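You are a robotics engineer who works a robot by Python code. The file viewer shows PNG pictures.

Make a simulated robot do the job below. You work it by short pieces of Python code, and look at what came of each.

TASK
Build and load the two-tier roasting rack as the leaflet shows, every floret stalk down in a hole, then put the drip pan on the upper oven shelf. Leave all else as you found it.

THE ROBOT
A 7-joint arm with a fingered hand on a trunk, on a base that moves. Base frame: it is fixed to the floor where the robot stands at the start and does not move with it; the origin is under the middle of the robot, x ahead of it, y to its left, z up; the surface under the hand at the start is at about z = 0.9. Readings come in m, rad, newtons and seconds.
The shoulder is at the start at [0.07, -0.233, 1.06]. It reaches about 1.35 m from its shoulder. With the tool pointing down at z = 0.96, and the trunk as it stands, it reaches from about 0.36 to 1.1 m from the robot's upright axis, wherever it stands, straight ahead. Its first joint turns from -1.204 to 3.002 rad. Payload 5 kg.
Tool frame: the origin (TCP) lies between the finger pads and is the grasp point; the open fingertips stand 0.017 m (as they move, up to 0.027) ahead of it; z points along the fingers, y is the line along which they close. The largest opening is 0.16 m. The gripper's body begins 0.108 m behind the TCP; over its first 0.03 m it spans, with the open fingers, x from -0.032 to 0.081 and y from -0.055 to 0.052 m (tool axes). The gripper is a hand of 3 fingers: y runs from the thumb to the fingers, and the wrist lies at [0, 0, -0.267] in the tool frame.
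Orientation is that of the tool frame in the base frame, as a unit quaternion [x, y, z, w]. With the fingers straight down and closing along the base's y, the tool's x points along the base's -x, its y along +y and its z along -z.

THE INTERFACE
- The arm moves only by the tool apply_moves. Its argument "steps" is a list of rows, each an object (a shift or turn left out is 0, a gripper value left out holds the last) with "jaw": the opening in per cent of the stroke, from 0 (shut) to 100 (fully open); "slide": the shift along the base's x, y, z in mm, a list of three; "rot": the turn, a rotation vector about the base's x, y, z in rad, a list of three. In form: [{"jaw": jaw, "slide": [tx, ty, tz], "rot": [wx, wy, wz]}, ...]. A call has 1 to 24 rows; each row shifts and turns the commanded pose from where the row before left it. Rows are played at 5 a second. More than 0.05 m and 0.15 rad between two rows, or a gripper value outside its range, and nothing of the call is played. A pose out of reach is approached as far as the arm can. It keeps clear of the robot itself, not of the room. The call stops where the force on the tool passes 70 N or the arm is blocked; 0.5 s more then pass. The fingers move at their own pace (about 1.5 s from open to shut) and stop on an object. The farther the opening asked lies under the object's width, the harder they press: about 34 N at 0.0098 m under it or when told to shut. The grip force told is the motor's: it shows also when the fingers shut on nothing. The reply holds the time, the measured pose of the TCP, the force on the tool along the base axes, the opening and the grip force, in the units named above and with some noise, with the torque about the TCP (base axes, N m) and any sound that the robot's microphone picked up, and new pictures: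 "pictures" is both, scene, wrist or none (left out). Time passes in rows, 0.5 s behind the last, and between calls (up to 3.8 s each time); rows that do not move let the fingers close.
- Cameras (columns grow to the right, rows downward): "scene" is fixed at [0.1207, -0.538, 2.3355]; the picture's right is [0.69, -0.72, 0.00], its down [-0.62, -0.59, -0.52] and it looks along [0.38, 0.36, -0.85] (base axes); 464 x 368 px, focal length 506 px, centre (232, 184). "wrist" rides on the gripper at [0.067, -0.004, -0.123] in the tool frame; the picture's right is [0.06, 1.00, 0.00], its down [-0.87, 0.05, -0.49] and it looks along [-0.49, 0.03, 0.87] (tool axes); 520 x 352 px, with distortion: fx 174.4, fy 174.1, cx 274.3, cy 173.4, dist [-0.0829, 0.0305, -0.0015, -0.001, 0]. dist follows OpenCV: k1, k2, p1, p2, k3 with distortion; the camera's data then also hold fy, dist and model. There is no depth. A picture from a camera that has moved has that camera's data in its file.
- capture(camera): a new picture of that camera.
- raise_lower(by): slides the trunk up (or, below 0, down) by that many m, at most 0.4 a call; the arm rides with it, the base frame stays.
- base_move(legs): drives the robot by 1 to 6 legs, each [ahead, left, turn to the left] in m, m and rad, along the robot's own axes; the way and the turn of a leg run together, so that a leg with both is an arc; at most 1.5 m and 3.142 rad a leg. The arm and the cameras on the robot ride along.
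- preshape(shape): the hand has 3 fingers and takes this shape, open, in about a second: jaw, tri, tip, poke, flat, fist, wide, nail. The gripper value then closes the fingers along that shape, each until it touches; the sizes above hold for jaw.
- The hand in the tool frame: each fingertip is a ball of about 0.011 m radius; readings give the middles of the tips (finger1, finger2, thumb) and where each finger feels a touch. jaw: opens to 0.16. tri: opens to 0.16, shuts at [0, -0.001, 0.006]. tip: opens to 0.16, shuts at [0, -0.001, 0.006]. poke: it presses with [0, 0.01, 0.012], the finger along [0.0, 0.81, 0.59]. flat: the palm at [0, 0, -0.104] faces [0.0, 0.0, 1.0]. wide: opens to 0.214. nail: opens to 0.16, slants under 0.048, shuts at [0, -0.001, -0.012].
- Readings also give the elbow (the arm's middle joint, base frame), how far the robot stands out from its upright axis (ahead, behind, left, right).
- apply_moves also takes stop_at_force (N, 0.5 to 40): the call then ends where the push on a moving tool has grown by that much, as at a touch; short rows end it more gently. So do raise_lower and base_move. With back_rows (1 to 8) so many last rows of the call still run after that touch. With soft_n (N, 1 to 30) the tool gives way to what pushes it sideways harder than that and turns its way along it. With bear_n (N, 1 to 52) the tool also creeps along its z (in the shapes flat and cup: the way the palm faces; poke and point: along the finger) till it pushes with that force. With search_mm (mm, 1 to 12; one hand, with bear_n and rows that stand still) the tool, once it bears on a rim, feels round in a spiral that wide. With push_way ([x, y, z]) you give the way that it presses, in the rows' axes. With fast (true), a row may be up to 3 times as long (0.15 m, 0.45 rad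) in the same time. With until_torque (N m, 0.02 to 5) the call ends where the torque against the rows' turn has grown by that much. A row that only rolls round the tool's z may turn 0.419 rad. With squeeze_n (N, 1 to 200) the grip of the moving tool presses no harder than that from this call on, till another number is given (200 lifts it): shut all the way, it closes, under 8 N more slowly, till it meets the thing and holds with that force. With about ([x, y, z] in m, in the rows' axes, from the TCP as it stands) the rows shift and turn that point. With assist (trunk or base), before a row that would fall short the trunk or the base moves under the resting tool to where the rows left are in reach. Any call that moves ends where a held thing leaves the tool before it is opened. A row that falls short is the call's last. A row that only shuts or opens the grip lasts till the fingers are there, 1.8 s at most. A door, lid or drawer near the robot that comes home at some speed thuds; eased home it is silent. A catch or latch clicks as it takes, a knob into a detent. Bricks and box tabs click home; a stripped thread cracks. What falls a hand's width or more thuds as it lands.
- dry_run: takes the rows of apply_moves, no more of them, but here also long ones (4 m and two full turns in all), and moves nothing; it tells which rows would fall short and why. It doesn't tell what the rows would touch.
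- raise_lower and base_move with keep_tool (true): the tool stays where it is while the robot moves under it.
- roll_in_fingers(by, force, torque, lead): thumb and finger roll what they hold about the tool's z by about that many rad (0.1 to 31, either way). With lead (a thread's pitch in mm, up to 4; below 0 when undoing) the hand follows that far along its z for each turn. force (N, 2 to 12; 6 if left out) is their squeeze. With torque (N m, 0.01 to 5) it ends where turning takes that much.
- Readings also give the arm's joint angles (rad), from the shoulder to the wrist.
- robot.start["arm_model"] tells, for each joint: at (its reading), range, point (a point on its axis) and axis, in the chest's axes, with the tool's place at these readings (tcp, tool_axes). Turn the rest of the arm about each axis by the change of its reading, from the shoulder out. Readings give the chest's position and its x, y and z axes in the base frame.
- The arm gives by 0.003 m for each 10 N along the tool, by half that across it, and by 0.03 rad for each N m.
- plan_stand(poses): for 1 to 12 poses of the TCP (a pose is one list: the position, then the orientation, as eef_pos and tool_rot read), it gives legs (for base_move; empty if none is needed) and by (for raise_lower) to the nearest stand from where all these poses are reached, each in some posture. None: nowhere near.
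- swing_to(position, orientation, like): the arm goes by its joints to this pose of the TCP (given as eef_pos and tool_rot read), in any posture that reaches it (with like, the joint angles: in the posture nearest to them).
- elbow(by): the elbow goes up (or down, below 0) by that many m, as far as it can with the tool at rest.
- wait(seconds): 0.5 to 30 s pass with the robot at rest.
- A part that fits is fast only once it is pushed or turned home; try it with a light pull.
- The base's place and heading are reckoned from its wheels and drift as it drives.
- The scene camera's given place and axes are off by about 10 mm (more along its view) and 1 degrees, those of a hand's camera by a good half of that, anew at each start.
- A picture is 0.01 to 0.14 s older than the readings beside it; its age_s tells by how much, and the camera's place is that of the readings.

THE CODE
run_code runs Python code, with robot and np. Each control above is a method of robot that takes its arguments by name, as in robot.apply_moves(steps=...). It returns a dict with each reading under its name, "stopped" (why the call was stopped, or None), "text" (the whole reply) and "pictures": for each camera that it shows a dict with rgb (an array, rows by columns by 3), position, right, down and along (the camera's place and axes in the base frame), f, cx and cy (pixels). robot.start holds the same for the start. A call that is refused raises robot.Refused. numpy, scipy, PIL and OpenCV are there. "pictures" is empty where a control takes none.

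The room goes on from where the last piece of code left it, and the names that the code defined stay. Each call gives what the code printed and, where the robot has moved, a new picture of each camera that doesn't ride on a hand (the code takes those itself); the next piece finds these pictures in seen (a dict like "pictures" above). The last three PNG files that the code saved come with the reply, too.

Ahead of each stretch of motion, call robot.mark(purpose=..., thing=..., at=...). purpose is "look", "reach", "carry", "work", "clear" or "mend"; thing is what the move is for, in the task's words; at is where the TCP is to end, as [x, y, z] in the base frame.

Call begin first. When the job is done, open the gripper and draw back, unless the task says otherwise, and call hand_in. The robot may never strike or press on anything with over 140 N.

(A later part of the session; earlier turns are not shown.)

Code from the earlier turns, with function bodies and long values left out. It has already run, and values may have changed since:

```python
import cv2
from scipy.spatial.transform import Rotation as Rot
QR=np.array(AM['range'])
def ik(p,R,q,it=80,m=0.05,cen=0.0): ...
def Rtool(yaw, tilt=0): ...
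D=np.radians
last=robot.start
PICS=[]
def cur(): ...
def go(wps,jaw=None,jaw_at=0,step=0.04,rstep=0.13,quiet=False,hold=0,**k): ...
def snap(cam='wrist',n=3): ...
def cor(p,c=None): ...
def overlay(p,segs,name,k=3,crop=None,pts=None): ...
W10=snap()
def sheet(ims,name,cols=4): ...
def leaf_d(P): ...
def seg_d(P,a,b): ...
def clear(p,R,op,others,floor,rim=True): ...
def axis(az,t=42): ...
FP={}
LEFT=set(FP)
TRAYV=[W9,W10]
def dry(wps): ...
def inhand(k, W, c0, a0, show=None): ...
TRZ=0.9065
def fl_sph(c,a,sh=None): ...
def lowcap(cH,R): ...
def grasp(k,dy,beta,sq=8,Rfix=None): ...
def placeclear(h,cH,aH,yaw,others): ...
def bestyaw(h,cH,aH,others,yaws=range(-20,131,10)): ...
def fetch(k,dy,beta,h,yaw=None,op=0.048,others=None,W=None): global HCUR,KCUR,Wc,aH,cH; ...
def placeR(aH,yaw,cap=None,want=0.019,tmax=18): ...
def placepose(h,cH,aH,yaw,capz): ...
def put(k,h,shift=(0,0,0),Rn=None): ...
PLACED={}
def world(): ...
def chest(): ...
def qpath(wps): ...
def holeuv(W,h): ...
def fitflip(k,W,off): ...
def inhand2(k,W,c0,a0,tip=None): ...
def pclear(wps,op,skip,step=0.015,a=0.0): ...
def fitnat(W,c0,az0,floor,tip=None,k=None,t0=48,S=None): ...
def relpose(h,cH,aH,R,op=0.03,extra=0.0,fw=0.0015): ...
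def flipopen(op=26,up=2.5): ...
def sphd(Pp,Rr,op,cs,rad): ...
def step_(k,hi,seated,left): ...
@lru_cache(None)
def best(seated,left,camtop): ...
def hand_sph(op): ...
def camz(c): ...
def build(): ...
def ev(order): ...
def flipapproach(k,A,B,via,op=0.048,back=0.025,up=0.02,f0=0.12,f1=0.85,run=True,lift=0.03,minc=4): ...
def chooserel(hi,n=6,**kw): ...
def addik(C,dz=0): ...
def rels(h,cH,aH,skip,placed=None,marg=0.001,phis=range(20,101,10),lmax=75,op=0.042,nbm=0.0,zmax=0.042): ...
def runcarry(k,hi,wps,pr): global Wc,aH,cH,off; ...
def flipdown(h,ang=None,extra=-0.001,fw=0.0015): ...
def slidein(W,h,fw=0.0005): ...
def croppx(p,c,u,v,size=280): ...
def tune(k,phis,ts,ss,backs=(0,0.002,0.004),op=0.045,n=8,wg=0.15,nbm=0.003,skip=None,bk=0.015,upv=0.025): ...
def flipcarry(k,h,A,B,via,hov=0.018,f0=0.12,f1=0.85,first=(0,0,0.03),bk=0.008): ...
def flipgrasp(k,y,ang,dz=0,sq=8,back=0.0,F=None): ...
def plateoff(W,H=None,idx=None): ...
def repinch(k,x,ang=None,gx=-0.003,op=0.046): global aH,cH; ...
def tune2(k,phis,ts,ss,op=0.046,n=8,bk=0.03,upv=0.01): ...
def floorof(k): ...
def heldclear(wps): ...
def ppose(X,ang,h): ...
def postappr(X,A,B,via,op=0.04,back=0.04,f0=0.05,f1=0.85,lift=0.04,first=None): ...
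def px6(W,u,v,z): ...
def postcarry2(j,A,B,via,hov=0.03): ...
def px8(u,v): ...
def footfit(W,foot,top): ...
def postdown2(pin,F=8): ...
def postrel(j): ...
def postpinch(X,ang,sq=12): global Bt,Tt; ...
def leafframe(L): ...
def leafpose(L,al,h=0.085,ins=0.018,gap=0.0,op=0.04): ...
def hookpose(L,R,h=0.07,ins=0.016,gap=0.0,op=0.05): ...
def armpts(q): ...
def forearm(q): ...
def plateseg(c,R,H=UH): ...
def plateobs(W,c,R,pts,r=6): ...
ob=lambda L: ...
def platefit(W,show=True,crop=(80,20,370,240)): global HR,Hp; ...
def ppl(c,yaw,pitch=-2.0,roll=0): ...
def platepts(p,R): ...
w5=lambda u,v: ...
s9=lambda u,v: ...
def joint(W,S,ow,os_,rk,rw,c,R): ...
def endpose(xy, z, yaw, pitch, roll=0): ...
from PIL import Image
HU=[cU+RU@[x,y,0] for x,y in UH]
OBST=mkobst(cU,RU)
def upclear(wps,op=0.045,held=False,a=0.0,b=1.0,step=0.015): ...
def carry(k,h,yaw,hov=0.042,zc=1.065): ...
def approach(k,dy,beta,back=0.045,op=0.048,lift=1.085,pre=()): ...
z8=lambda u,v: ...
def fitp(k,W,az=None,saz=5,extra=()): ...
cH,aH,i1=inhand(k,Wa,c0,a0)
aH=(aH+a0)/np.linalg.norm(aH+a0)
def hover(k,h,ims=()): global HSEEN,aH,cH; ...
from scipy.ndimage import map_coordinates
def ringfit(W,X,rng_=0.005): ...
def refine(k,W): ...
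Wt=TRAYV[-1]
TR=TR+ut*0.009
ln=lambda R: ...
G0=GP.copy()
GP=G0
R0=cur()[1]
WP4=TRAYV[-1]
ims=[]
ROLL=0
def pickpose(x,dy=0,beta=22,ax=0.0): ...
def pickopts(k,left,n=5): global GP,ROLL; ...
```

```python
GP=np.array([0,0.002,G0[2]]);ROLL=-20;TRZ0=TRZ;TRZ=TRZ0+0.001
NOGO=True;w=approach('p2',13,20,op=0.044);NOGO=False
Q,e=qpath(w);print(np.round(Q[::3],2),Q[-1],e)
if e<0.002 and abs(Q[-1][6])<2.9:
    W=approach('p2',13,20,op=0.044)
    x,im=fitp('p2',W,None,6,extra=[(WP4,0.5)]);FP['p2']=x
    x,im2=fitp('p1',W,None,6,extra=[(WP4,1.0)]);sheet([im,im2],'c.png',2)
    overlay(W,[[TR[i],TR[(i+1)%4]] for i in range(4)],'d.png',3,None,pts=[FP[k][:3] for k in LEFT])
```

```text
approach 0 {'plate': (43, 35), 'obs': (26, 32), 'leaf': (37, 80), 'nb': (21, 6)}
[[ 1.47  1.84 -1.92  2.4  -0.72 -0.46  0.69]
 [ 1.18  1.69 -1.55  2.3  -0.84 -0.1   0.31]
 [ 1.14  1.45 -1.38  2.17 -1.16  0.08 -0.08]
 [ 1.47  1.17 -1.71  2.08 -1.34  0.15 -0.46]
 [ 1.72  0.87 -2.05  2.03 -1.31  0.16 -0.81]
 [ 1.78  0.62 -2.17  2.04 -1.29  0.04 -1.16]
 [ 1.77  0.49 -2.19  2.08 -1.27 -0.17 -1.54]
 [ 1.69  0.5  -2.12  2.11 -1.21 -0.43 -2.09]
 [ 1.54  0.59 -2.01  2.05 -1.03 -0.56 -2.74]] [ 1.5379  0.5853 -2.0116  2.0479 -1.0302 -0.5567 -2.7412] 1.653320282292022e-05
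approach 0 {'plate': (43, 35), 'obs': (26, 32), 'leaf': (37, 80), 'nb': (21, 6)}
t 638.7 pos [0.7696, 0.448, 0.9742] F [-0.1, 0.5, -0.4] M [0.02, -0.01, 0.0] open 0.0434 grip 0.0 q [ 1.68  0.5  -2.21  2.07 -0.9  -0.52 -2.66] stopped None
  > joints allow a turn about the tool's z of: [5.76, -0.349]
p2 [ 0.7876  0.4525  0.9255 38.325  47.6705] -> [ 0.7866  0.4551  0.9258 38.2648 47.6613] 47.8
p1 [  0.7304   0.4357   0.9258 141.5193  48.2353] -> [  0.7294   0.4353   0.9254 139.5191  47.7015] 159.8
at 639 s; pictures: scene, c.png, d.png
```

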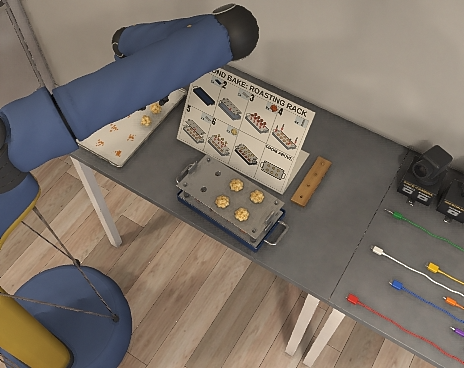

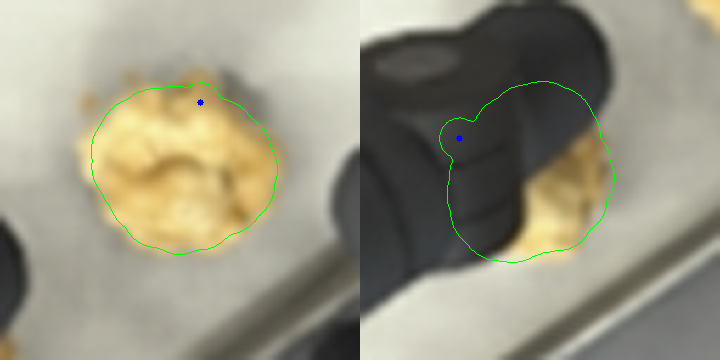

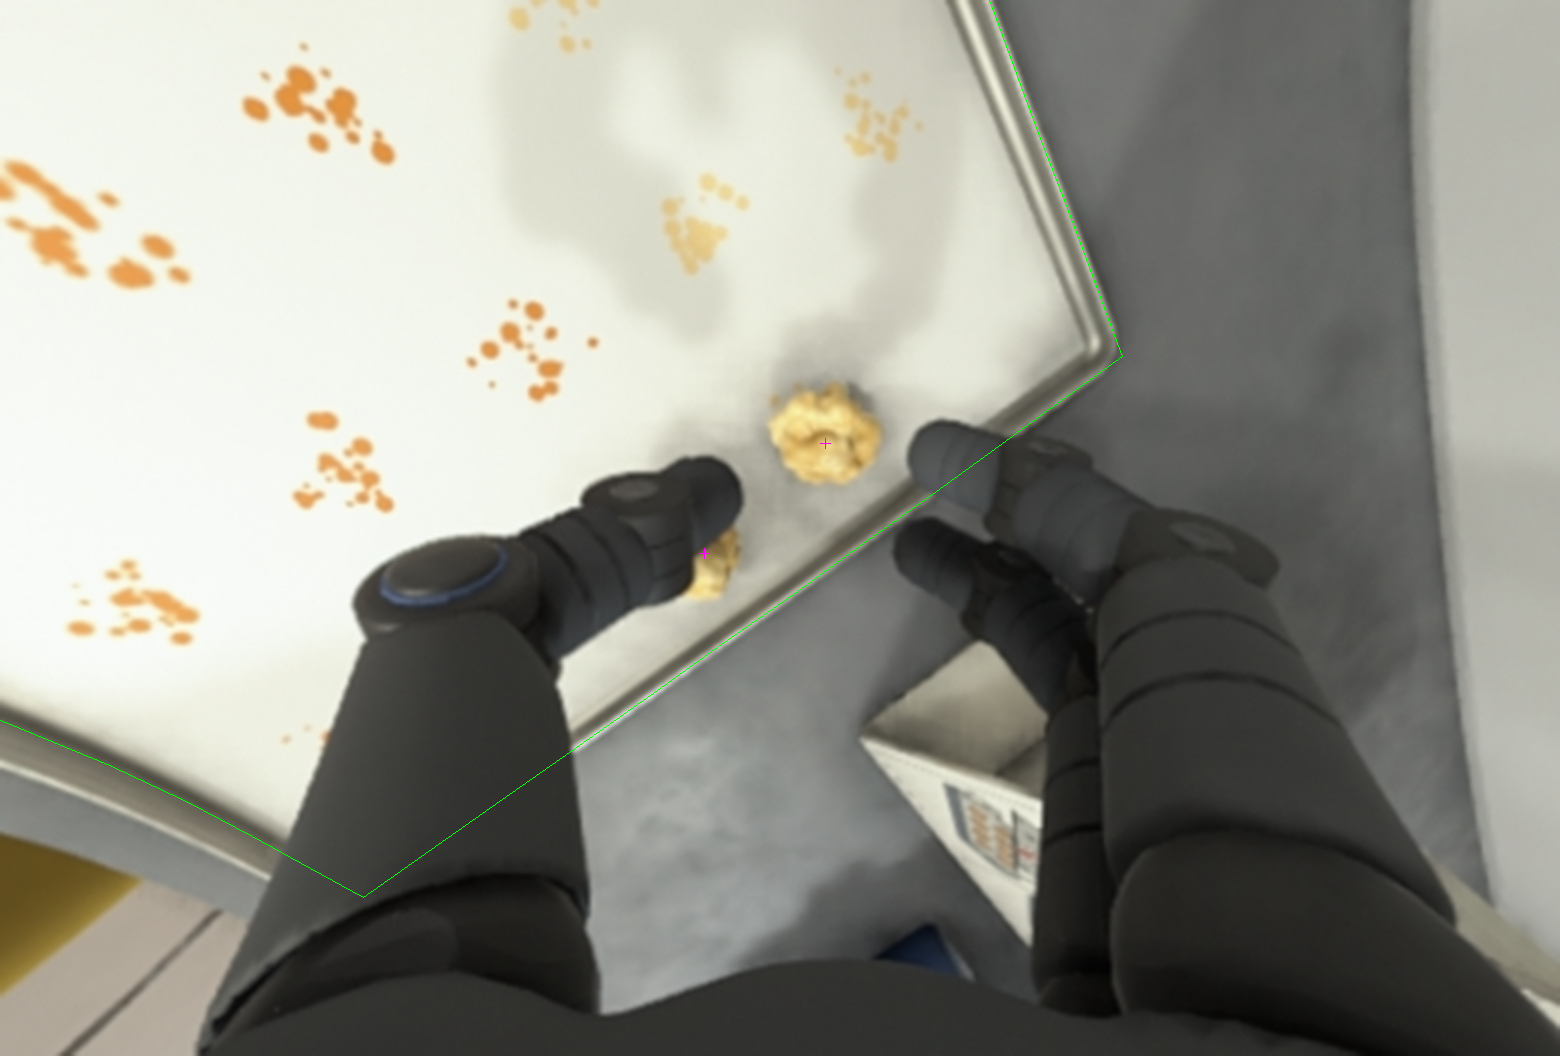

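```python
k='p2';Wa,c0,a0=grasp(k,13,20);LEFT.discard(k);KCUR=k
cH,aH,i1=inhand(k,Wa,c0,a0);sheet([i1],'c.png',1)
GP=G0.copy();ROLL=0;TRZ=TRZ0
h=HU[4];yaw,cc=bestyaw(h,cH,aH,list(PLACED.values()));print(yaw,cc)
for y in range(70,160,10):print(y,placeclear(h,cH,aH,y,list(PLACED.values())))
Wc=carry(k,h,yaw);hover(k,h,[i1])
```

```text
clear {'floor': 1, 'leaf': 69, 'nb': 6, 'rim': 5}
t 641.6 pos [0.7833, 0.4548, 0.9318] F [0.1, -0.6, -0.5] M [0.04, -0.01, -0.01] open 0.0287 grip 5.6 q [ 1.62  0.49 -2.22  1.99 -0.84 -0.54 -2.72] stopped None
  > mean force: [0.15, 0.16, 0.18]
  > touch: [[0.0076, 0.0181, 0.0057], [-0.0114, 0.0163, 0.0087], [-0.0014, -0.0172, 0.009]]
  > joints allow a turn about the tool's z of: [5.934, -0.349]
in hand: cap [-0.0006 -0.      0.0061] axis [0.4946 0.1941 0.8472] tip [0.0108 0.0045 0.0256] gamma 30.3 was [-0.      0.0014  0.0067] [0.4489 0.1656 0.8781]
-20 {'leaf': 99, 'nb': 18, 'obs': 14}
70 {'leaf': 92, 'nb': 35, 'obs': 32}
80 {'leaf': 88, 'nb': 42, 'obs': 35}
90 {'leaf': 85, 'nb': 41, 'obs': 39}
100 {'leaf': 83, 'nb': 37, 'obs': 41}
110 {'leaf': 81, 'nb': 35, 'obs': 35}
120 {'leaf': 79, 'nb': 29, 'obs': 29}
130 {'leaf': 80, 'nb': 23, 'obs': 22}
140 {'leaf': 81, 'nb': 17, 'obs': 17}
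150 {'leaf': 71, 'nb': 13, 'obs': 12}
carry 0 {'plate': (16, 98), 'obs': (30, 98), 'leaf': (33, 22), 'nb': (29, 98)}
t 650.1 pos [0.7119, 0.0625, 1.0423] F [-0.7, -0.4, -0.2] M [-0.01, 0.03, -0.01] open 0.0281 grip 7.8 q [ 1.69  1.29 -2.08  2.35 -1.23 -0.64  1.61] stopped None
  > touch: [[0.0081, 0.0171, 0.0057], [-0.0108, 0.0161, 0.0092], [-0.001, -0.0169, 0.0085]]
  > joints allow a turn about the tool's z of: [1.396, -4.538]
in hand: cap [-0.      0.0025  0.0062] axis [0.5781 0.1666 0.7988] tip [0.0133 0.0064 0.0245] gamma 35.9 was [-0.0006 -0.      0.0061] [0.4946 0.1941 0.8472]
holes seen [(4, array([-2.,  3.])), (5, array([-2. ,  2.5]))]
at 650 s; pictures: scene, c.png, w.png
```

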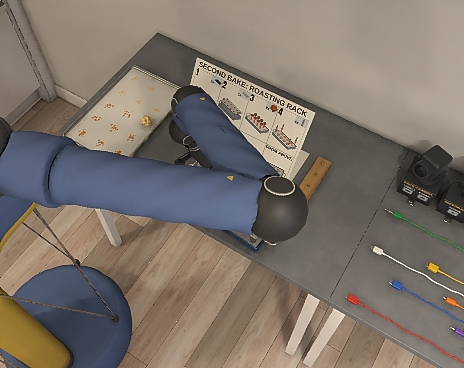

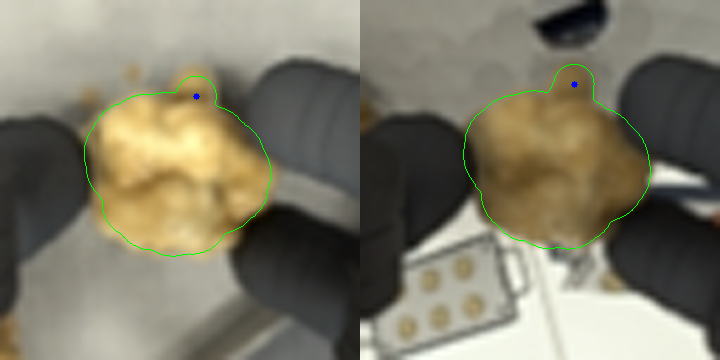

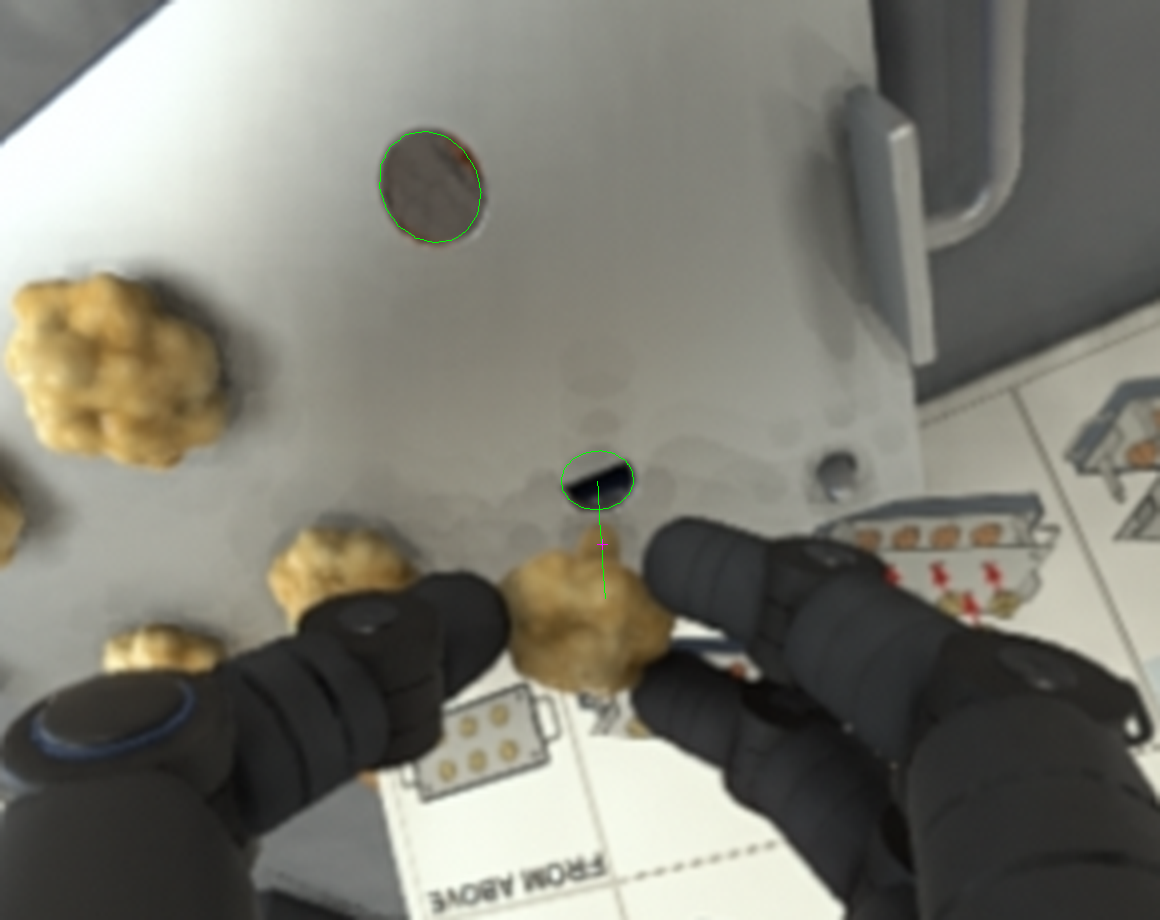

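```python
R0=cur()[1];print(ln(R0),lowcap(cH,R0))
put('p2',HSEEN,Rn=placeR(aH,-20) if ln(R0)>21.5 else None)
```

```text
18.434910328813288 0.018250339764161905
cap over plate 0.0183 lean 18 left [-0.0001  0.0005 -0.0016] F [0.7, 0.3, -0.3]
t 654.4 pos [0.7052, 0.0652, 1.0627] F [0.1, 0.3, 0.3] M [0.0, -0.02, -0.01] open 0.0433 grip 0.0 q [ 1.76  1.29 -2.1   2.4  -1.29 -0.6   1.66] stopped None
  > joints allow a turn about the tool's z of: [1.222, -4.538]
at 654 s; pictures: scene, p.png
```

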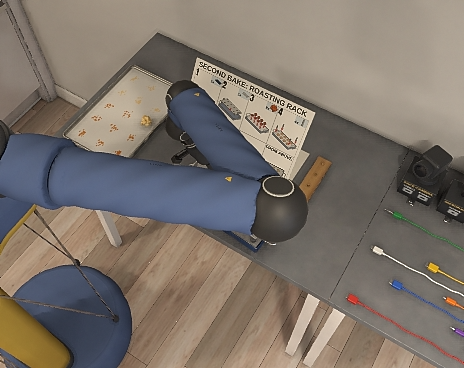

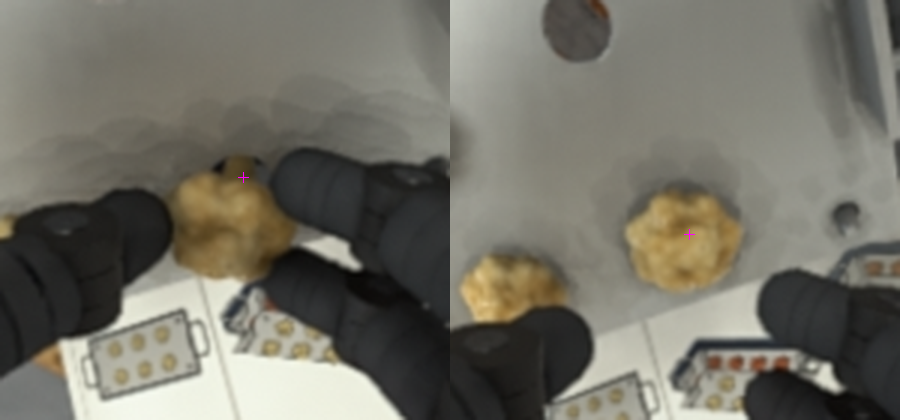

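```python
ROLL=5;GP=np.array([0,0.001,G0[2]])
k='p1';W=approach(k,-2,19,op=0.045)
x,im=fitp(k,W,None,6,extra=[(WP4,0.5)]);d=np.linalg.norm(x[:3]-FP[k][:3]);FP[k]=x;sheet([im],'c.png',1)
assert d<0.007
Wa,c0,a0=grasp(k,-2,19);LEFT.discard(k);KCUR=k;ROLL=0
cH,aH,i1=inhand(k,Wa,c0,a0)
h=HU[5]
for y in range(-40,40,10):print(y,placeclear(h,cH,aH,y,list(PLACED.values())))
yaw,cc=bestyaw(h,cH,aH,list(PLACED.values()),yaws=range(-40,60,10));print(yaw,cc)
Wc=carry(k,h,yaw);hover(k,h,[im,i1])
```

```text
approach 0 {'plate': (49, 0), 'obs': (28, 25), 'leaf': (37, 64), 'nb': (29, 7)}
t 657.0 pos [0.7446, 0.4267, 0.9749] F [-0.6, -0.4, -0.4] M [0.02, 0.01, -0.01] open 0.0449 grip 0.1 q [ 1.55  0.64 -1.93  1.83 -1.1   0.2   2.17] stopped None
  > joints allow a turn about the tool's z of: [0.873, -5.236]
p1 [  0.7304   0.4357   0.9258 141.5193  48.2353] -> [  0.731    0.4362   0.9257 141.1444  47.6668] 49.4
clear {'floor': 2, 'leaf': 39, 'nb': 1000, 'rim': 6}
t 659.9 pos [0.7335, 0.4344, 0.9321] F [0.0, -0.3, 0.3] M [0.0, -0.02, 0.03] open 0.0258 grip 5.0 q [ 1.48  0.62 -1.94  1.8  -1.05  0.15  2.14] stopped None
  > mean force: [0.27, -0.1, 0.26]
  > touch: [[0.0098, 0.0173, 0.0055], [-0.0077, 0.0139, 0.0095], [0.0018, -0.0182, 0.0085]]
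  > joints allow a turn about the tool's z of: [0.873, -5.236]
in hand: cap [ 0.0018 -0.0006  0.0066] axis [0.4935 0.0113 0.8697] tip [ 0.0132 -0.0004  0.0266] gamma 29.6 was [ 0.0008 -0.      0.0071] [ 0.4724 -0.0257  0.881 ]
-40 {'leaf': 159, 'nb': 13, 'obs': 11}
-30 {'leaf': 160, 'nb': 17, 'obs': 11}
-20 {'leaf': 163, 'nb': 17, 'obs': 14}
-10 {'leaf': 166, 'nb': 13, 'obs': 8}
0 {'leaf': 170, 'nb': 11, 'obs': 5}
10 {'leaf': 175, 'nb': 9, 'obs': 6}
20 {'leaf': 179, 'nb': 9, 'obs': 10}
30 {'leaf': 174, 'nb': 12, 'obs': 16}
-40 {'leaf': 159, 'nb': 13, 'obs': 11}
turn doubtful [array([1.684, 0.019, 2.433, 0.067]), array([16.073,  0.153,  2.982, -6.216])]
carry 0 {'plate': (15, 97), 'obs': (24, 76), 'leaf': (36, 0), 'nb': (29, 97)}
t 663.1 pos [0.6443, 0.0705, 1.062] F [0.2, -0.6, 0.2] M [-0.02, 0.01, 0.0] open 0.0255 grip 5.1 q [ 2.    0.89 -2.56  2.52 -1.34 -0.67  2.5 ] stopped None
  > touch: [[0.01, 0.0166, 0.0071], [-0.0089, 0.0152, 0.0124], [0.0029, -0.0172, 0.0081]]
  > out of reach, approached as far as the arm can: row 12 (row 12: joint 3, 4 at its end (1 is at the shoulder); short by 0.012 m and 0.035 rad)
  > joints allow a turn about the tool's z of: [0.524, -5.411]
in hand: cap [0.0021 0.0006 0.0065] axis [0.5713 0.0458 0.8195] tip [0.0153 0.0017 0.0254] gamma 34.9 was [ 0.0018 -0.0006  0.0066] [0.4935 0.0113 0.8697]
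holes seen [(5, array([-3.5,  5. ]))]
at 663 s; pictures: scene, c.png, w.png
```

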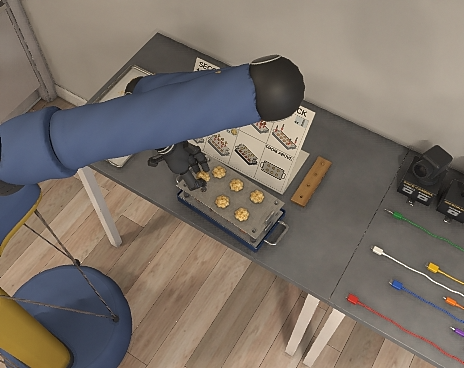

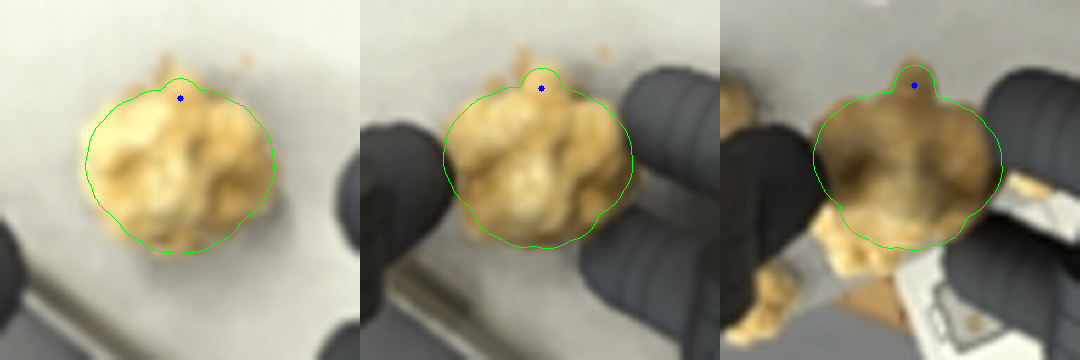

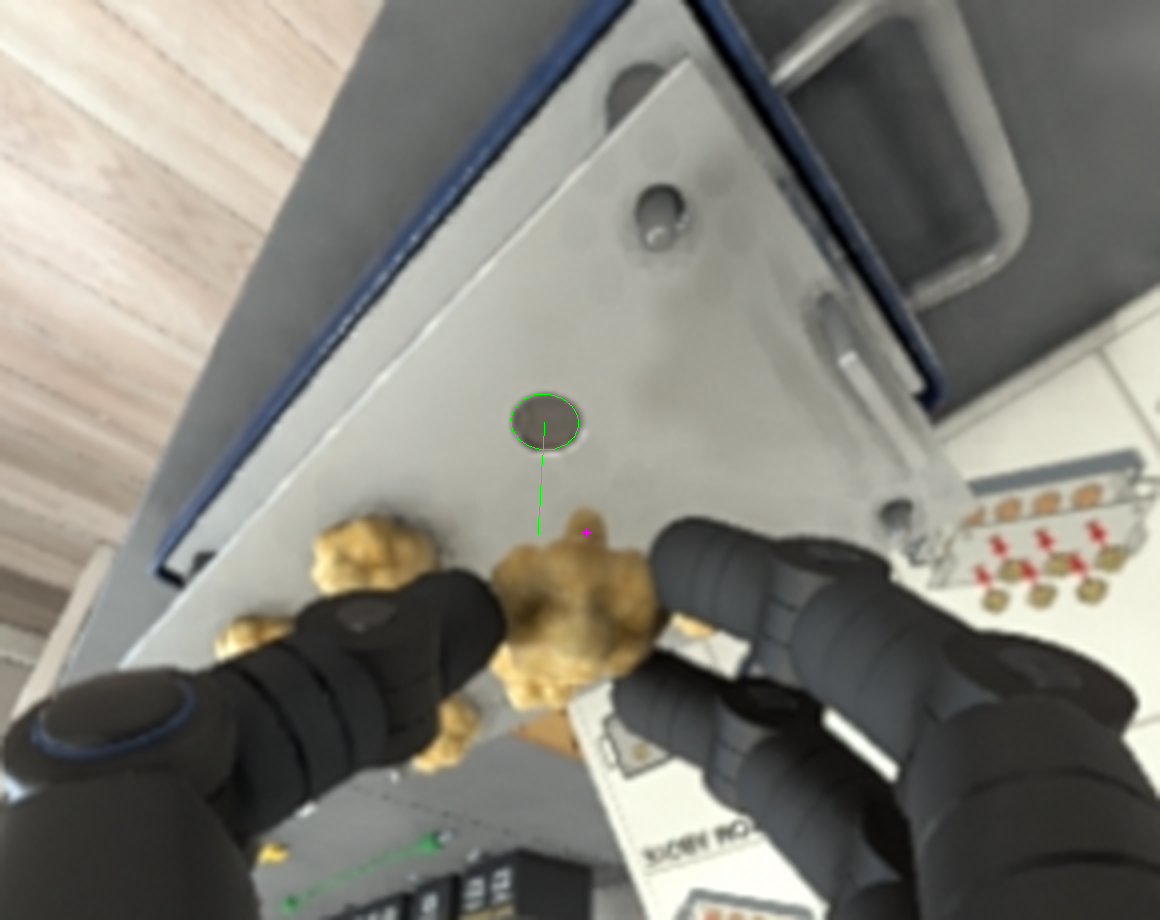

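```python
for y in (-30,-20,-10,20,30,40,50):
    p,R=placepose(HSEEN,cH,aH,y,0.042);p2,_=placepose(HSEEN,cH,aH,y,0.018)
    wps=[(p,R),(p2,R),(p2+[0,0,0.04]-R[:,2]*0.015,R)]
    Q,e=qpath(wps);print(y,placeclear(HSEEN,cH,aH,y,list(PLACED.values())),np.round(Q[-2],2),round(e,4),dry(wps)[-60:].replace('\n',' '),ln(R))
print(QR)
```

```text
-30 {'leaf': 165, 'nb': 22, 'obs': 10} [ 1.88  0.99 -2.55  2.49 -1.3  -0.9   2.26] 0.042 he robot looks for a place from which the rows are in reach) 5.999999999999904
-20 {'leaf': 167, 'nb': 20, 'obs': 10} [ 1.65  1.29 -2.22  2.49 -1.21 -0.98  1.71] 0.0452 he robot looks for a place from which the rows are in reach) 5.9999999999999645
-10 {'leaf': 170, 'nb': 17, 'obs': 5} [ 1.2   1.5  -1.74  2.49 -0.95 -0.94  1.13] 0.0421 he robot looks for a place from which the rows are in reach) 5.999999999999904
20 {'leaf': 180, 'nb': 9, 'obs': 8} [ 0.93  1.71 -1.56  2.46 -0.46 -0.58  0.23] 0.0204 he robot looks for a place from which the rows are in reach) 6.000000000000026
30 {'leaf': 175, 'nb': 11, 'obs': 12} [ 0.89  1.74 -1.52  2.43 -0.44 -0.43  0.05] 0.02 he robot looks for a place from which the rows are in reach) 5.999999999999843
40 {'leaf': 170, 'nb': 16, 'obs': 15} [ 0.87  1.75 -1.48  2.38 -0.46 -0.28 -0.1 ] 0.0197 he robot looks for a place from which the rows are in reach) 5.999999999999904
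50 {'leaf': 166, 'nb': 21, 'obs': 13} [ 0.88  1.74 -1.47  2.33 -0.5  -0.15 -0.25] 0.0194 he robot looks for a place from which the rows are in reach) 5.999999999999843
[[-1.1519  2.9671]
 [-0.4014  2.5656]
 [-2.5656  2.5656]
 [ 0.0349  2.5133]
 [-1.4661  1.4661]
 [-2.0071  2.0071]
 [-3.002   3.002 ]]
at 663 s; pictures: scene
```

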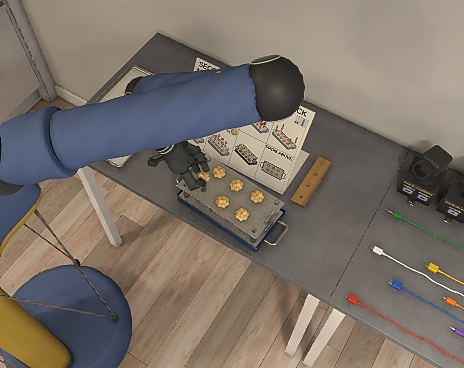

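```python
def posefor(h,R,capz):
    p=h-R@(cH+aH*0.019);p[2]=h[2]+capz-(R@cH)[2];return p,R
cb,Rb=chest()
for y in (-35,-25,-15):
  for t in (16,19):
    R=Rtool(D(y),D(t));cz=lowcap(cH,R)
    wps=[posefor(HSEEN,R,0.042),posefor(HSEEN,R,cz)];wps.append((wps[1][0]+[0,0,0.035]-R[:,2]*0.015,R))
    S=hand_sph(0.042);P=wps[1][0]+S[:,:3]@R.T;r=S[:,3]
    nb=min((np.linalg.norm(P-c_,axis=1)-r).min()-0.019 for c_ in PLACED.values());ob=min((seg_d(P,a,b)-r).min()-rr for a,b,rr in OBST)
    qs=[ik(Rb.T@(w[0]-cb),Rb.T@w[1],np.array(last['joint angles']),it=100,m=0.02,cen=0.05) for w in wps]
    print(y,t,'lean %.0f cz %.4f nb %.3f obs %.3f'%(ln(R),cz,nb,ob),[(round(q[3],2),round(e,4)) for q,e in qs],dry(wps)[:160].replace('\n',' '))
```

```text
-35 16 lean 19 cz 0.0167 nb 0.010 obs 0.013 [(np.float64(2.43), np.float64(0.0)), (np.float64(2.4), np.float64(0.0)), (np.float64(2.47), np.float64(0.0))] every row is in reach
-35 19 lean 16 cz 0.0174 nb 0.012 obs 0.012 [(np.float64(2.45), np.float64(0.0)), (np.float64(2.43), np.float64(0.0)), (np.float64(2.49), np.float64(0.0))] every row is in reach
-25 16 lean 19 cz 0.0167 nb 0.014 obs 0.012 [(np.float64(2.44), np.float64(0.0)), (np.float64(2.41), np.float64(0.0)), (np.float64(2.47), np.float64(0.0))] every row is in reach
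-25 19 lean 16 cz 0.0174 nb 0.016 obs 0.011 [(np.float64(2.46), np.float64(0.0)), (np.float64(2.43), np.float64(0.0)), (np.float64(2.49), np.float64(0.0025))] every row is in reach
-15 16 lean 19 cz 0.0167 nb 0.015 obs 0.013 [(np.float64(2.44), np.float64(0.0)), (np.float64(2.41), np.float64(0.0)), (np.float64(2.47), np.float64(0.0))] every row is in reach
-15 19 lean 16 cz 0.0174 nb 0.016 obs 0.012 [(np.float64(2.47), np.float64(0.0)), (np.float64(2.44), np.float64(0.0)), (np.float64(2.49), np.float64(0.0034))] every row is in reach
at 663 s; pictures: scene
```

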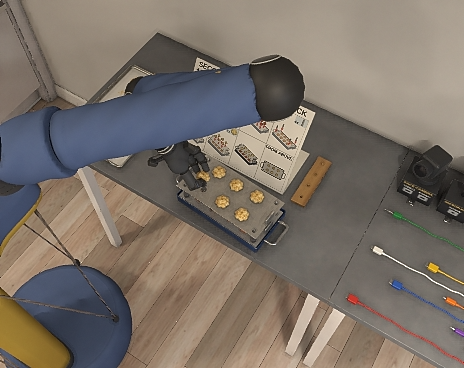

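```python
R=Rtool(D(-30),D(18));p,R=posefor(HSEEN,R,0.042)
robot.mark(purpose='carry',thing='plain floret',at=[float(v) for v in p-[0,0,0.024]])
r=go([(p,R)],step=0.02,rstep=0.1);print(cur()[0]-p,np.degrees(Rot.from_matrix(cur()[1]@R.T).magnitude()))
Wc=snap();hover('p1',HU[5]);print(ln(cur()[1]))
```

```text
t 664.3 pos [0.6422, 0.0598, 1.0414] F [-0.1, -0.5, -1.3] M [-0.01, 0.04, -0.02] open 0.0261 grip 5.1 q [ 1.91  1.19 -2.37  2.46 -1.29 -0.58  1.94] stopped None
  > touch: [[0.0097, 0.016, 0.0056], [-0.0074, 0.0152, 0.0131], [0.0032, -0.017, 0.0081]]
  > joints allow a turn about the tool's z of: [1.047, -4.887]
[ 0.0006 -0.0007 -0.0005] 0.4486344761901212
in hand: cap [0.0012 0.     0.0061] axis [0.6109 0.0565 0.7897] tip [0.0152 0.0013 0.0243] gamma 37.7 was [0.0021 0.0006 0.0065] [0.5713 0.0458 0.8195]
holes seen [(5, array([-1.5,  2. ]))]
19.937692929074135
at 664 s; pictures: scene, c.png, w.png
```

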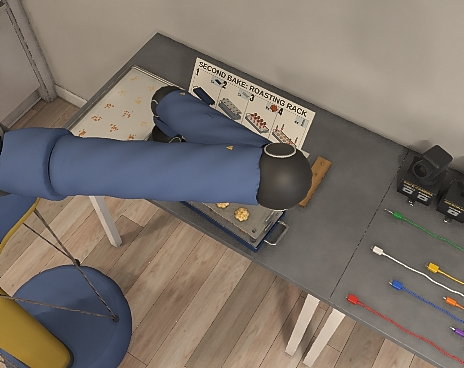

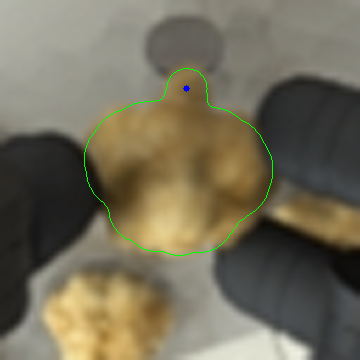

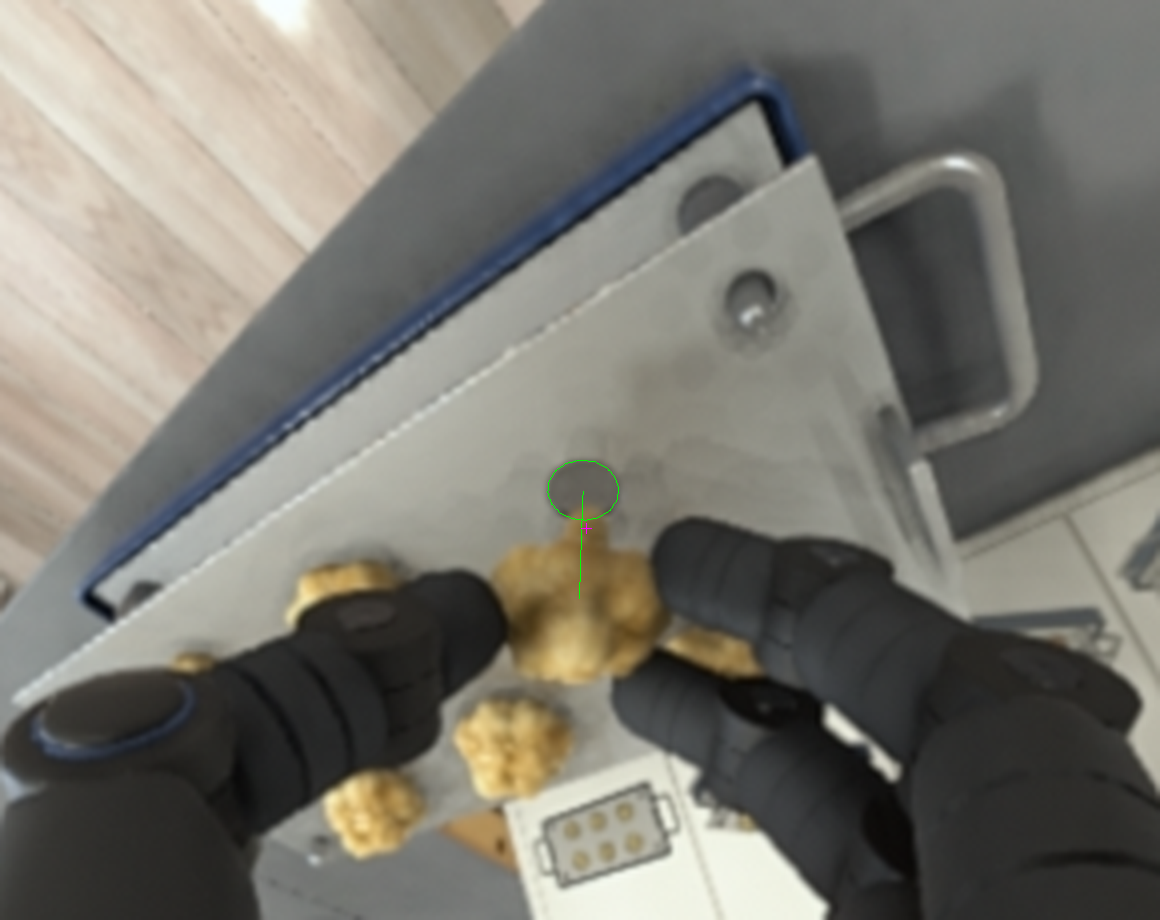

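```python
put('p1',HSEEN)
W=snap('wrist',6);Image.fromarray(np.clip(W['rgb'],0,255).astype('uint8')).resize((1560,1056),Image.LANCZOS).save('w.png')
```

```text
cap over plate 0.0179 lean 20 left [-0.0002 -0.0007  0.0013] F [0.3, -0.2, 0.0]
t 668.6 pos [0.6386, 0.0601, 1.0653] F [0.0, 0.8, 0.7] M [0.01, 0.01, -0.01] open 0.0425 grip 0.1 q [ 1.89  1.23 -2.26  2.49 -1.38 -0.54  1.97] stopped None
  > joints allow a turn about the tool's z of: [1.047, -4.887]
at 669 s; pictures: scene, p.png, w.png
```

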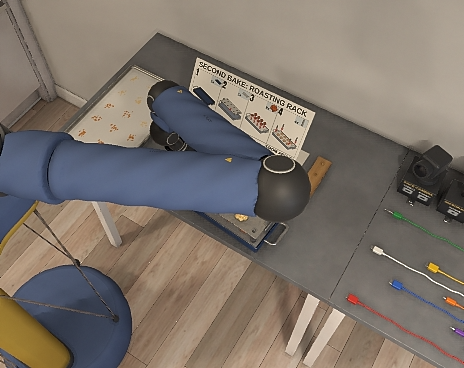

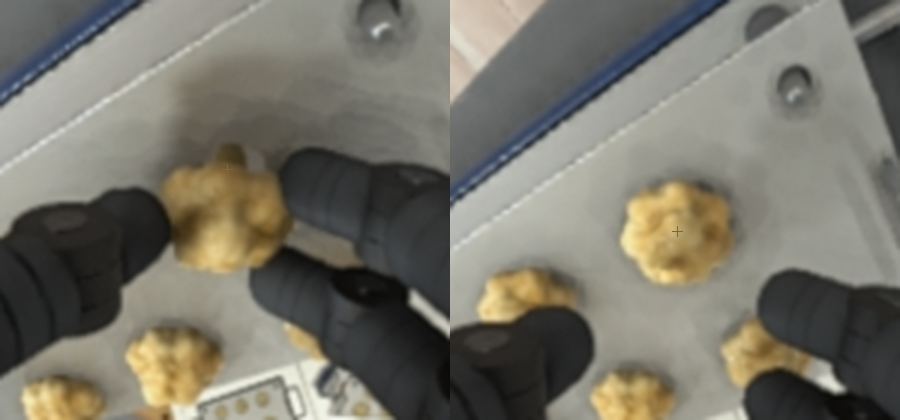

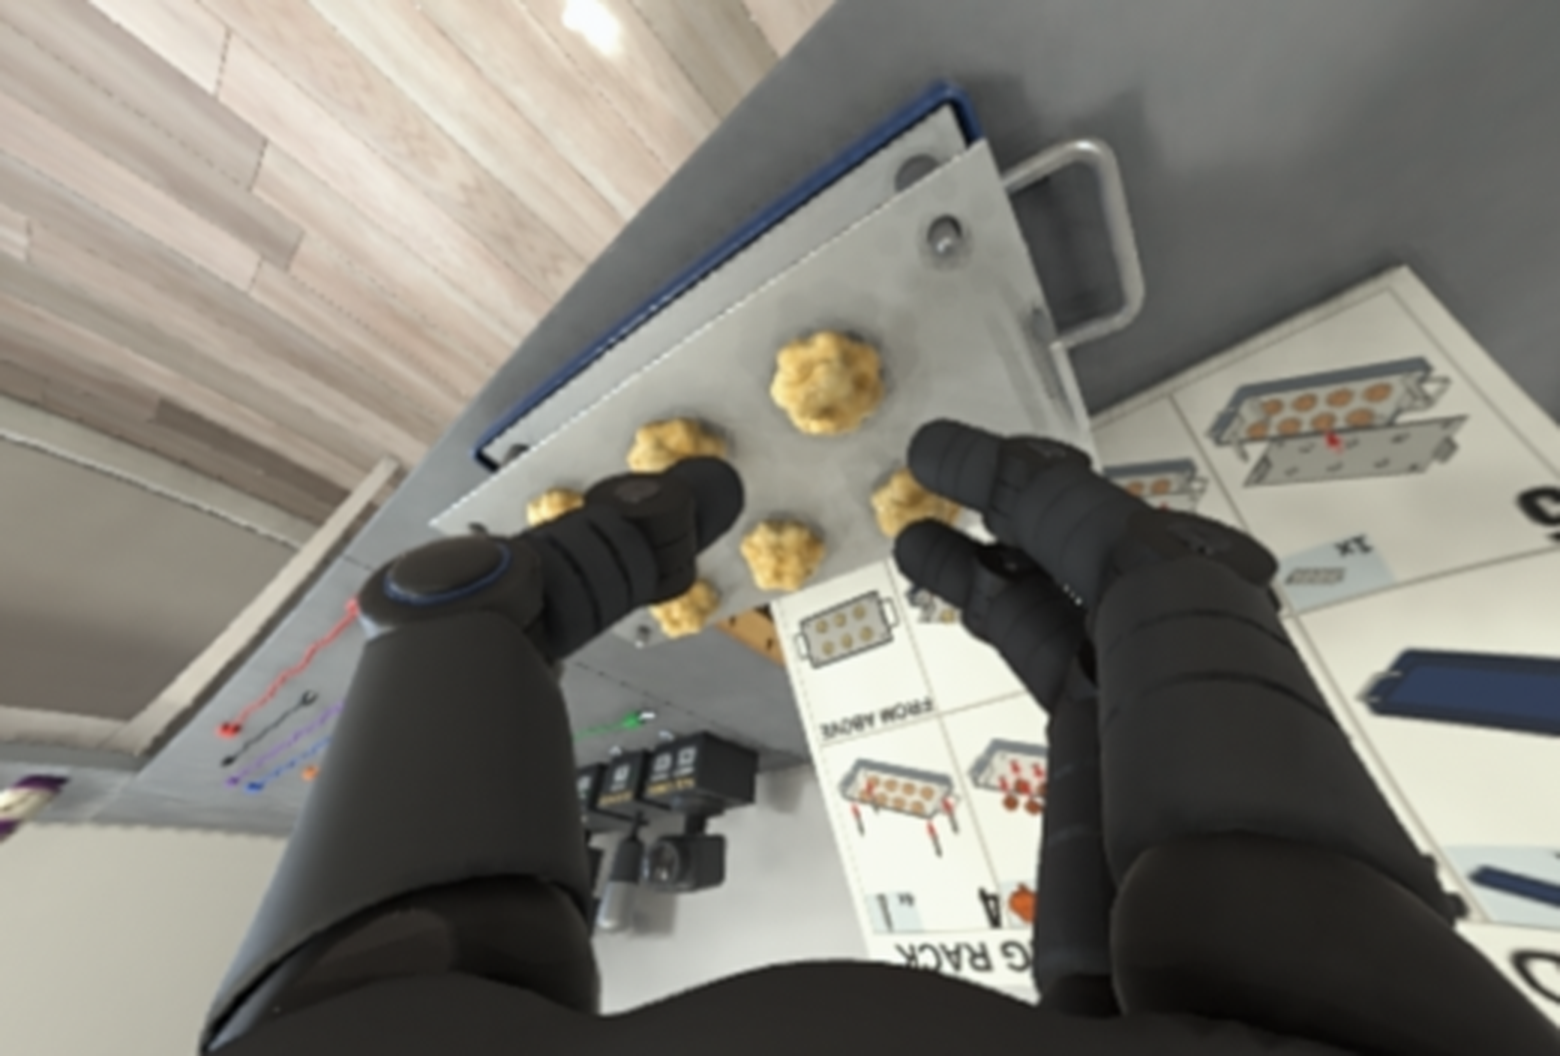

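```python
print(len(PICS))
az=np.radians(np.linspace(180,-180,1800));el=np.radians(np.linspace(30,-60,450))
A_,E_=np.meshgrid(az,el);DIR=np.stack([np.cos(E_)*np.cos(A_),np.cos(E_)*np.sin(A_),np.sin(E_)],-1).reshape(-1,3)
def projdir(p,Dv):
    pc=cor(p);z=Dv@pc['along'];x=Dv@pc['right']/np.maximum(z,1e-3);y=Dv@pc['down']/np.maximum(z,1e-3);r2=x*x+y*y
    k=p['dist'];f=1+k[0]*r2+k[1]*r2*r2
    u=pc['f']*(x*f+2*k[2]*x*y+k[3]*(r2+2*x*x))+pc['cx'];v=pc.get('fy',pc['f'])*(y*f+k[2]*(r2+2*y*y)+2*k[3]*x*y)+pc['cy']
    ok=(z>0.3)&(u>=0)&(u<519)&(v>=0)&(v<351);return u,v,ok
def pano(pics,name):
    out=np.zeros((len(DIR),3));best=np.full(len(DIR),-9.);idx=np.full(len(DIR),-1)
    for i,p in enumerate(pics):
        u,v,ok=projdir(p,DIR)
        fm=(v>135)&(np.abs(u-272)<125+(v-135)*0.5)
        ok&=~fm;sc=p['position'][2]-np.hypot(u-274,v-173)/3000
        m=ok&(sc>best)
        if not m.any():continue
        im=np.asarray(p['rgb'],np.float32)
        out[m]=np.stack([map_coordinates(im[...,j],[v[m],u[m]],order=1) for j in range(3)],1);best[m]=sc[m];idx[m]=i
    im=out.reshape(450,1800,3).clip(0,255).astype('uint8').copy()
    for a in range(-180,181,30):
        x=int((180-a)/360*1799);cv2.putText(im,str(a),(x-10,15),0,0.5,(255,255,0),1)
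    Image.fromarray(im).save(name);return idx.reshape(450,1800)
IDX=pano(PICS,'pano.png')
u,n=np.unique(IDX,return_counts=True);print([(a,b) for a,b in zip(u,n) if b>3000])
```

```text
202
[(np.int64(-1), np.int64(230875)), (np.int64(0), np.int64(10731)), (np.int64(2), np.int64(68020)), (np.int64(3), np.int64(5682)), (np.int64(8), np.int64(16968)), (np.int64(10), np.int64(5987)), (np.int64(17), np.int64(6885)), (np.int64(22), np.int64(4212)), (np.int64(32), np.int64(5018)), (np.int64(42), np.int64(6542)), (np.int64(43), np.int64(4026)), (np.int64(47), np.int64(5993)), (np.int64(54), np.int64(8088)), (np.int64(60), np.int64(15960)), (np.int64(69), np.int64(3567)), (np.int64(71), np.int64(13804)), (np.int64(72), np.int64(5703)), (np.int64(79), np.int64(4412)), (np.int64(90), np.int64(6761)), (np.int64(92), np.int64(9856)), (np.int64(94), np.int64(3883)), (np.int64(98), np.int64(4798)), (np.int64(105), np.int64(3375)), (np.int64(118), np.int64(8768)), (np.int64(121), np.int64(3683)), (np.int64(132), np.int64(6006)), (np.int64(139), np.int64(6118)), (np.int64(146), np.int64(29356)), (np.int64(151), np.int64(10615)), (np.int64(159), np.int64(71750)), (np.int64(160), np.int64(16593)), (np.int64(174), np.int64(8329)), (np.int64(175), np.int64(6408)), (np.int64(179), np.int64(48445)), (np.int64(184), np.int64(21756)), (np.int64(189), np.int64(28769)), (np.int64(194), np.int64(12759)), (np.int64(195), np.int64(10483)), (np.int64(197), np.int64(17240)), (np.int64(200), np.int64(24880))]
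at 669 s; pictures: pano.png
```

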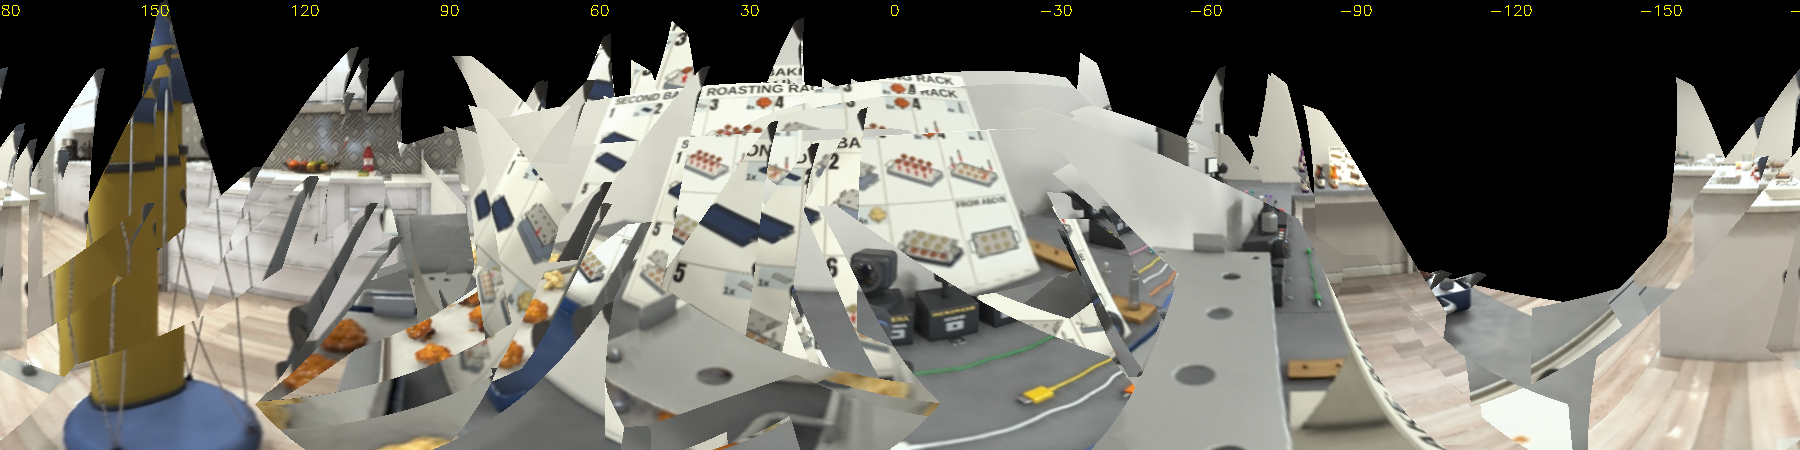

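```python
def cover(p,a0,a1):
    a,e=np.meshgrid(np.radians(np.arange(a0,a1,2)),np.radians(np.arange(-20,12,2)));Dv=np.stack([np.cos(e)*np.cos(a),np.cos(e)*np.sin(a),np.sin(e)],-1).reshape(-1,3)
    u,v,ok=projdir(p,Dv);fm=(v>135)&(np.abs(u-272)<125+(v-135)*0.5);return (ok&~fm).mean()+0.3*ok.mean()
def rect(p,a,fov=70,size=600,e=-8):
    al=np.array([np.cos(D(e))*np.cos(D(a)),np.cos(D(e))*np.sin(D(a)),np.sin(D(e))]);ri=np.array([np.sin(D(a)),-np.cos(D(a)),0]);dn=np.cross(al,ri)
    f=size/2/np.tan(D(fov/2));H=int(size*0.75);x,y=np.meshgrid((np.arange(size)-size/2)/f,(np.arange(H)-H/2)/f)
    Dv=(al+x[...,None]*ri+y[...,None]*dn).reshape(-1,3);Dv/=np.linalg.norm(Dv,axis=1)[:,None]
    u,v,ok=projdir(p,Dv);im=np.asarray(p['rgb'],np.float32)
    o=np.stack([map_coordinates(im[...,j],[v,u],order=3,mode='nearest') for j in range(3)],1);o[~ok]=0
    return o.reshape(H,size,3).clip(0,255).astype('uint8').copy()
ims=[]
for a in (110,135,165,195,230,265):
    sc=[cover(p,a-18,a+18) for p in PICS];o=np.argsort(sc)[::-1]
    pick=[o[0]]+[i for i in o[1:] if np.linalg.norm(PICS[i]['position']-PICS[o[0]]['position'])>0.15][:1]
    for i in pick:
        im=rect(PICS[i],a,size=520);cv2.putText(im,'%d az%d'%(i,a),(5,20),0,0.6,(255,255,0),1);ims.append(im);print(a,i,round(sc[i],2),np.round(PICS[i]['position'],2))
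Image.fromarray(np.vstack([np.hstack(ims[i:i+4]) for i in (0,4,8)])).save('pano.png')
```

```text
110 20 0.6 [ 0.62 -0.04  1.05]
110 104 0.55 [ 0.8  -0.2   0.98]
135 90 0.8 [ 0.73 -0.06  1.01]
135 46 0.3 [ 0.82 -0.2   1.02]
165 45 0.57 [ 0.81 -0.2   1.05]
165 16 0.41 [ 0.76 -0.03  1.02]
195 35 0.49 [ 0.84 -0.11  1.05]
195 71 0.38 [ 1.03 -0.21  1.12]
230 139 0.3 [ 0.84 -0.17  1.01]
230 199 0.0 [0.55 0.11 1.11]
265 197 0.39 [0.55 0.14 1.14]
265 140 0.3 [ 0.84 -0.17  0.98]
at 669 s; pictures: none, as the robot has not moved
```

View /tmp/pano.png

```text
The path /tmp/pano.png does not exist. Please provide a valid path.
```

```python
import os;print(os.getcwd())
Image.fromarray(np.vstack([np.hstack(ims[i:i+4]) for i in (0,4,8)])).resize((1800,1012)).save('room1.png')
```

```text
/workdir/runs/start0
at 669 s; pictures: room1.png
```

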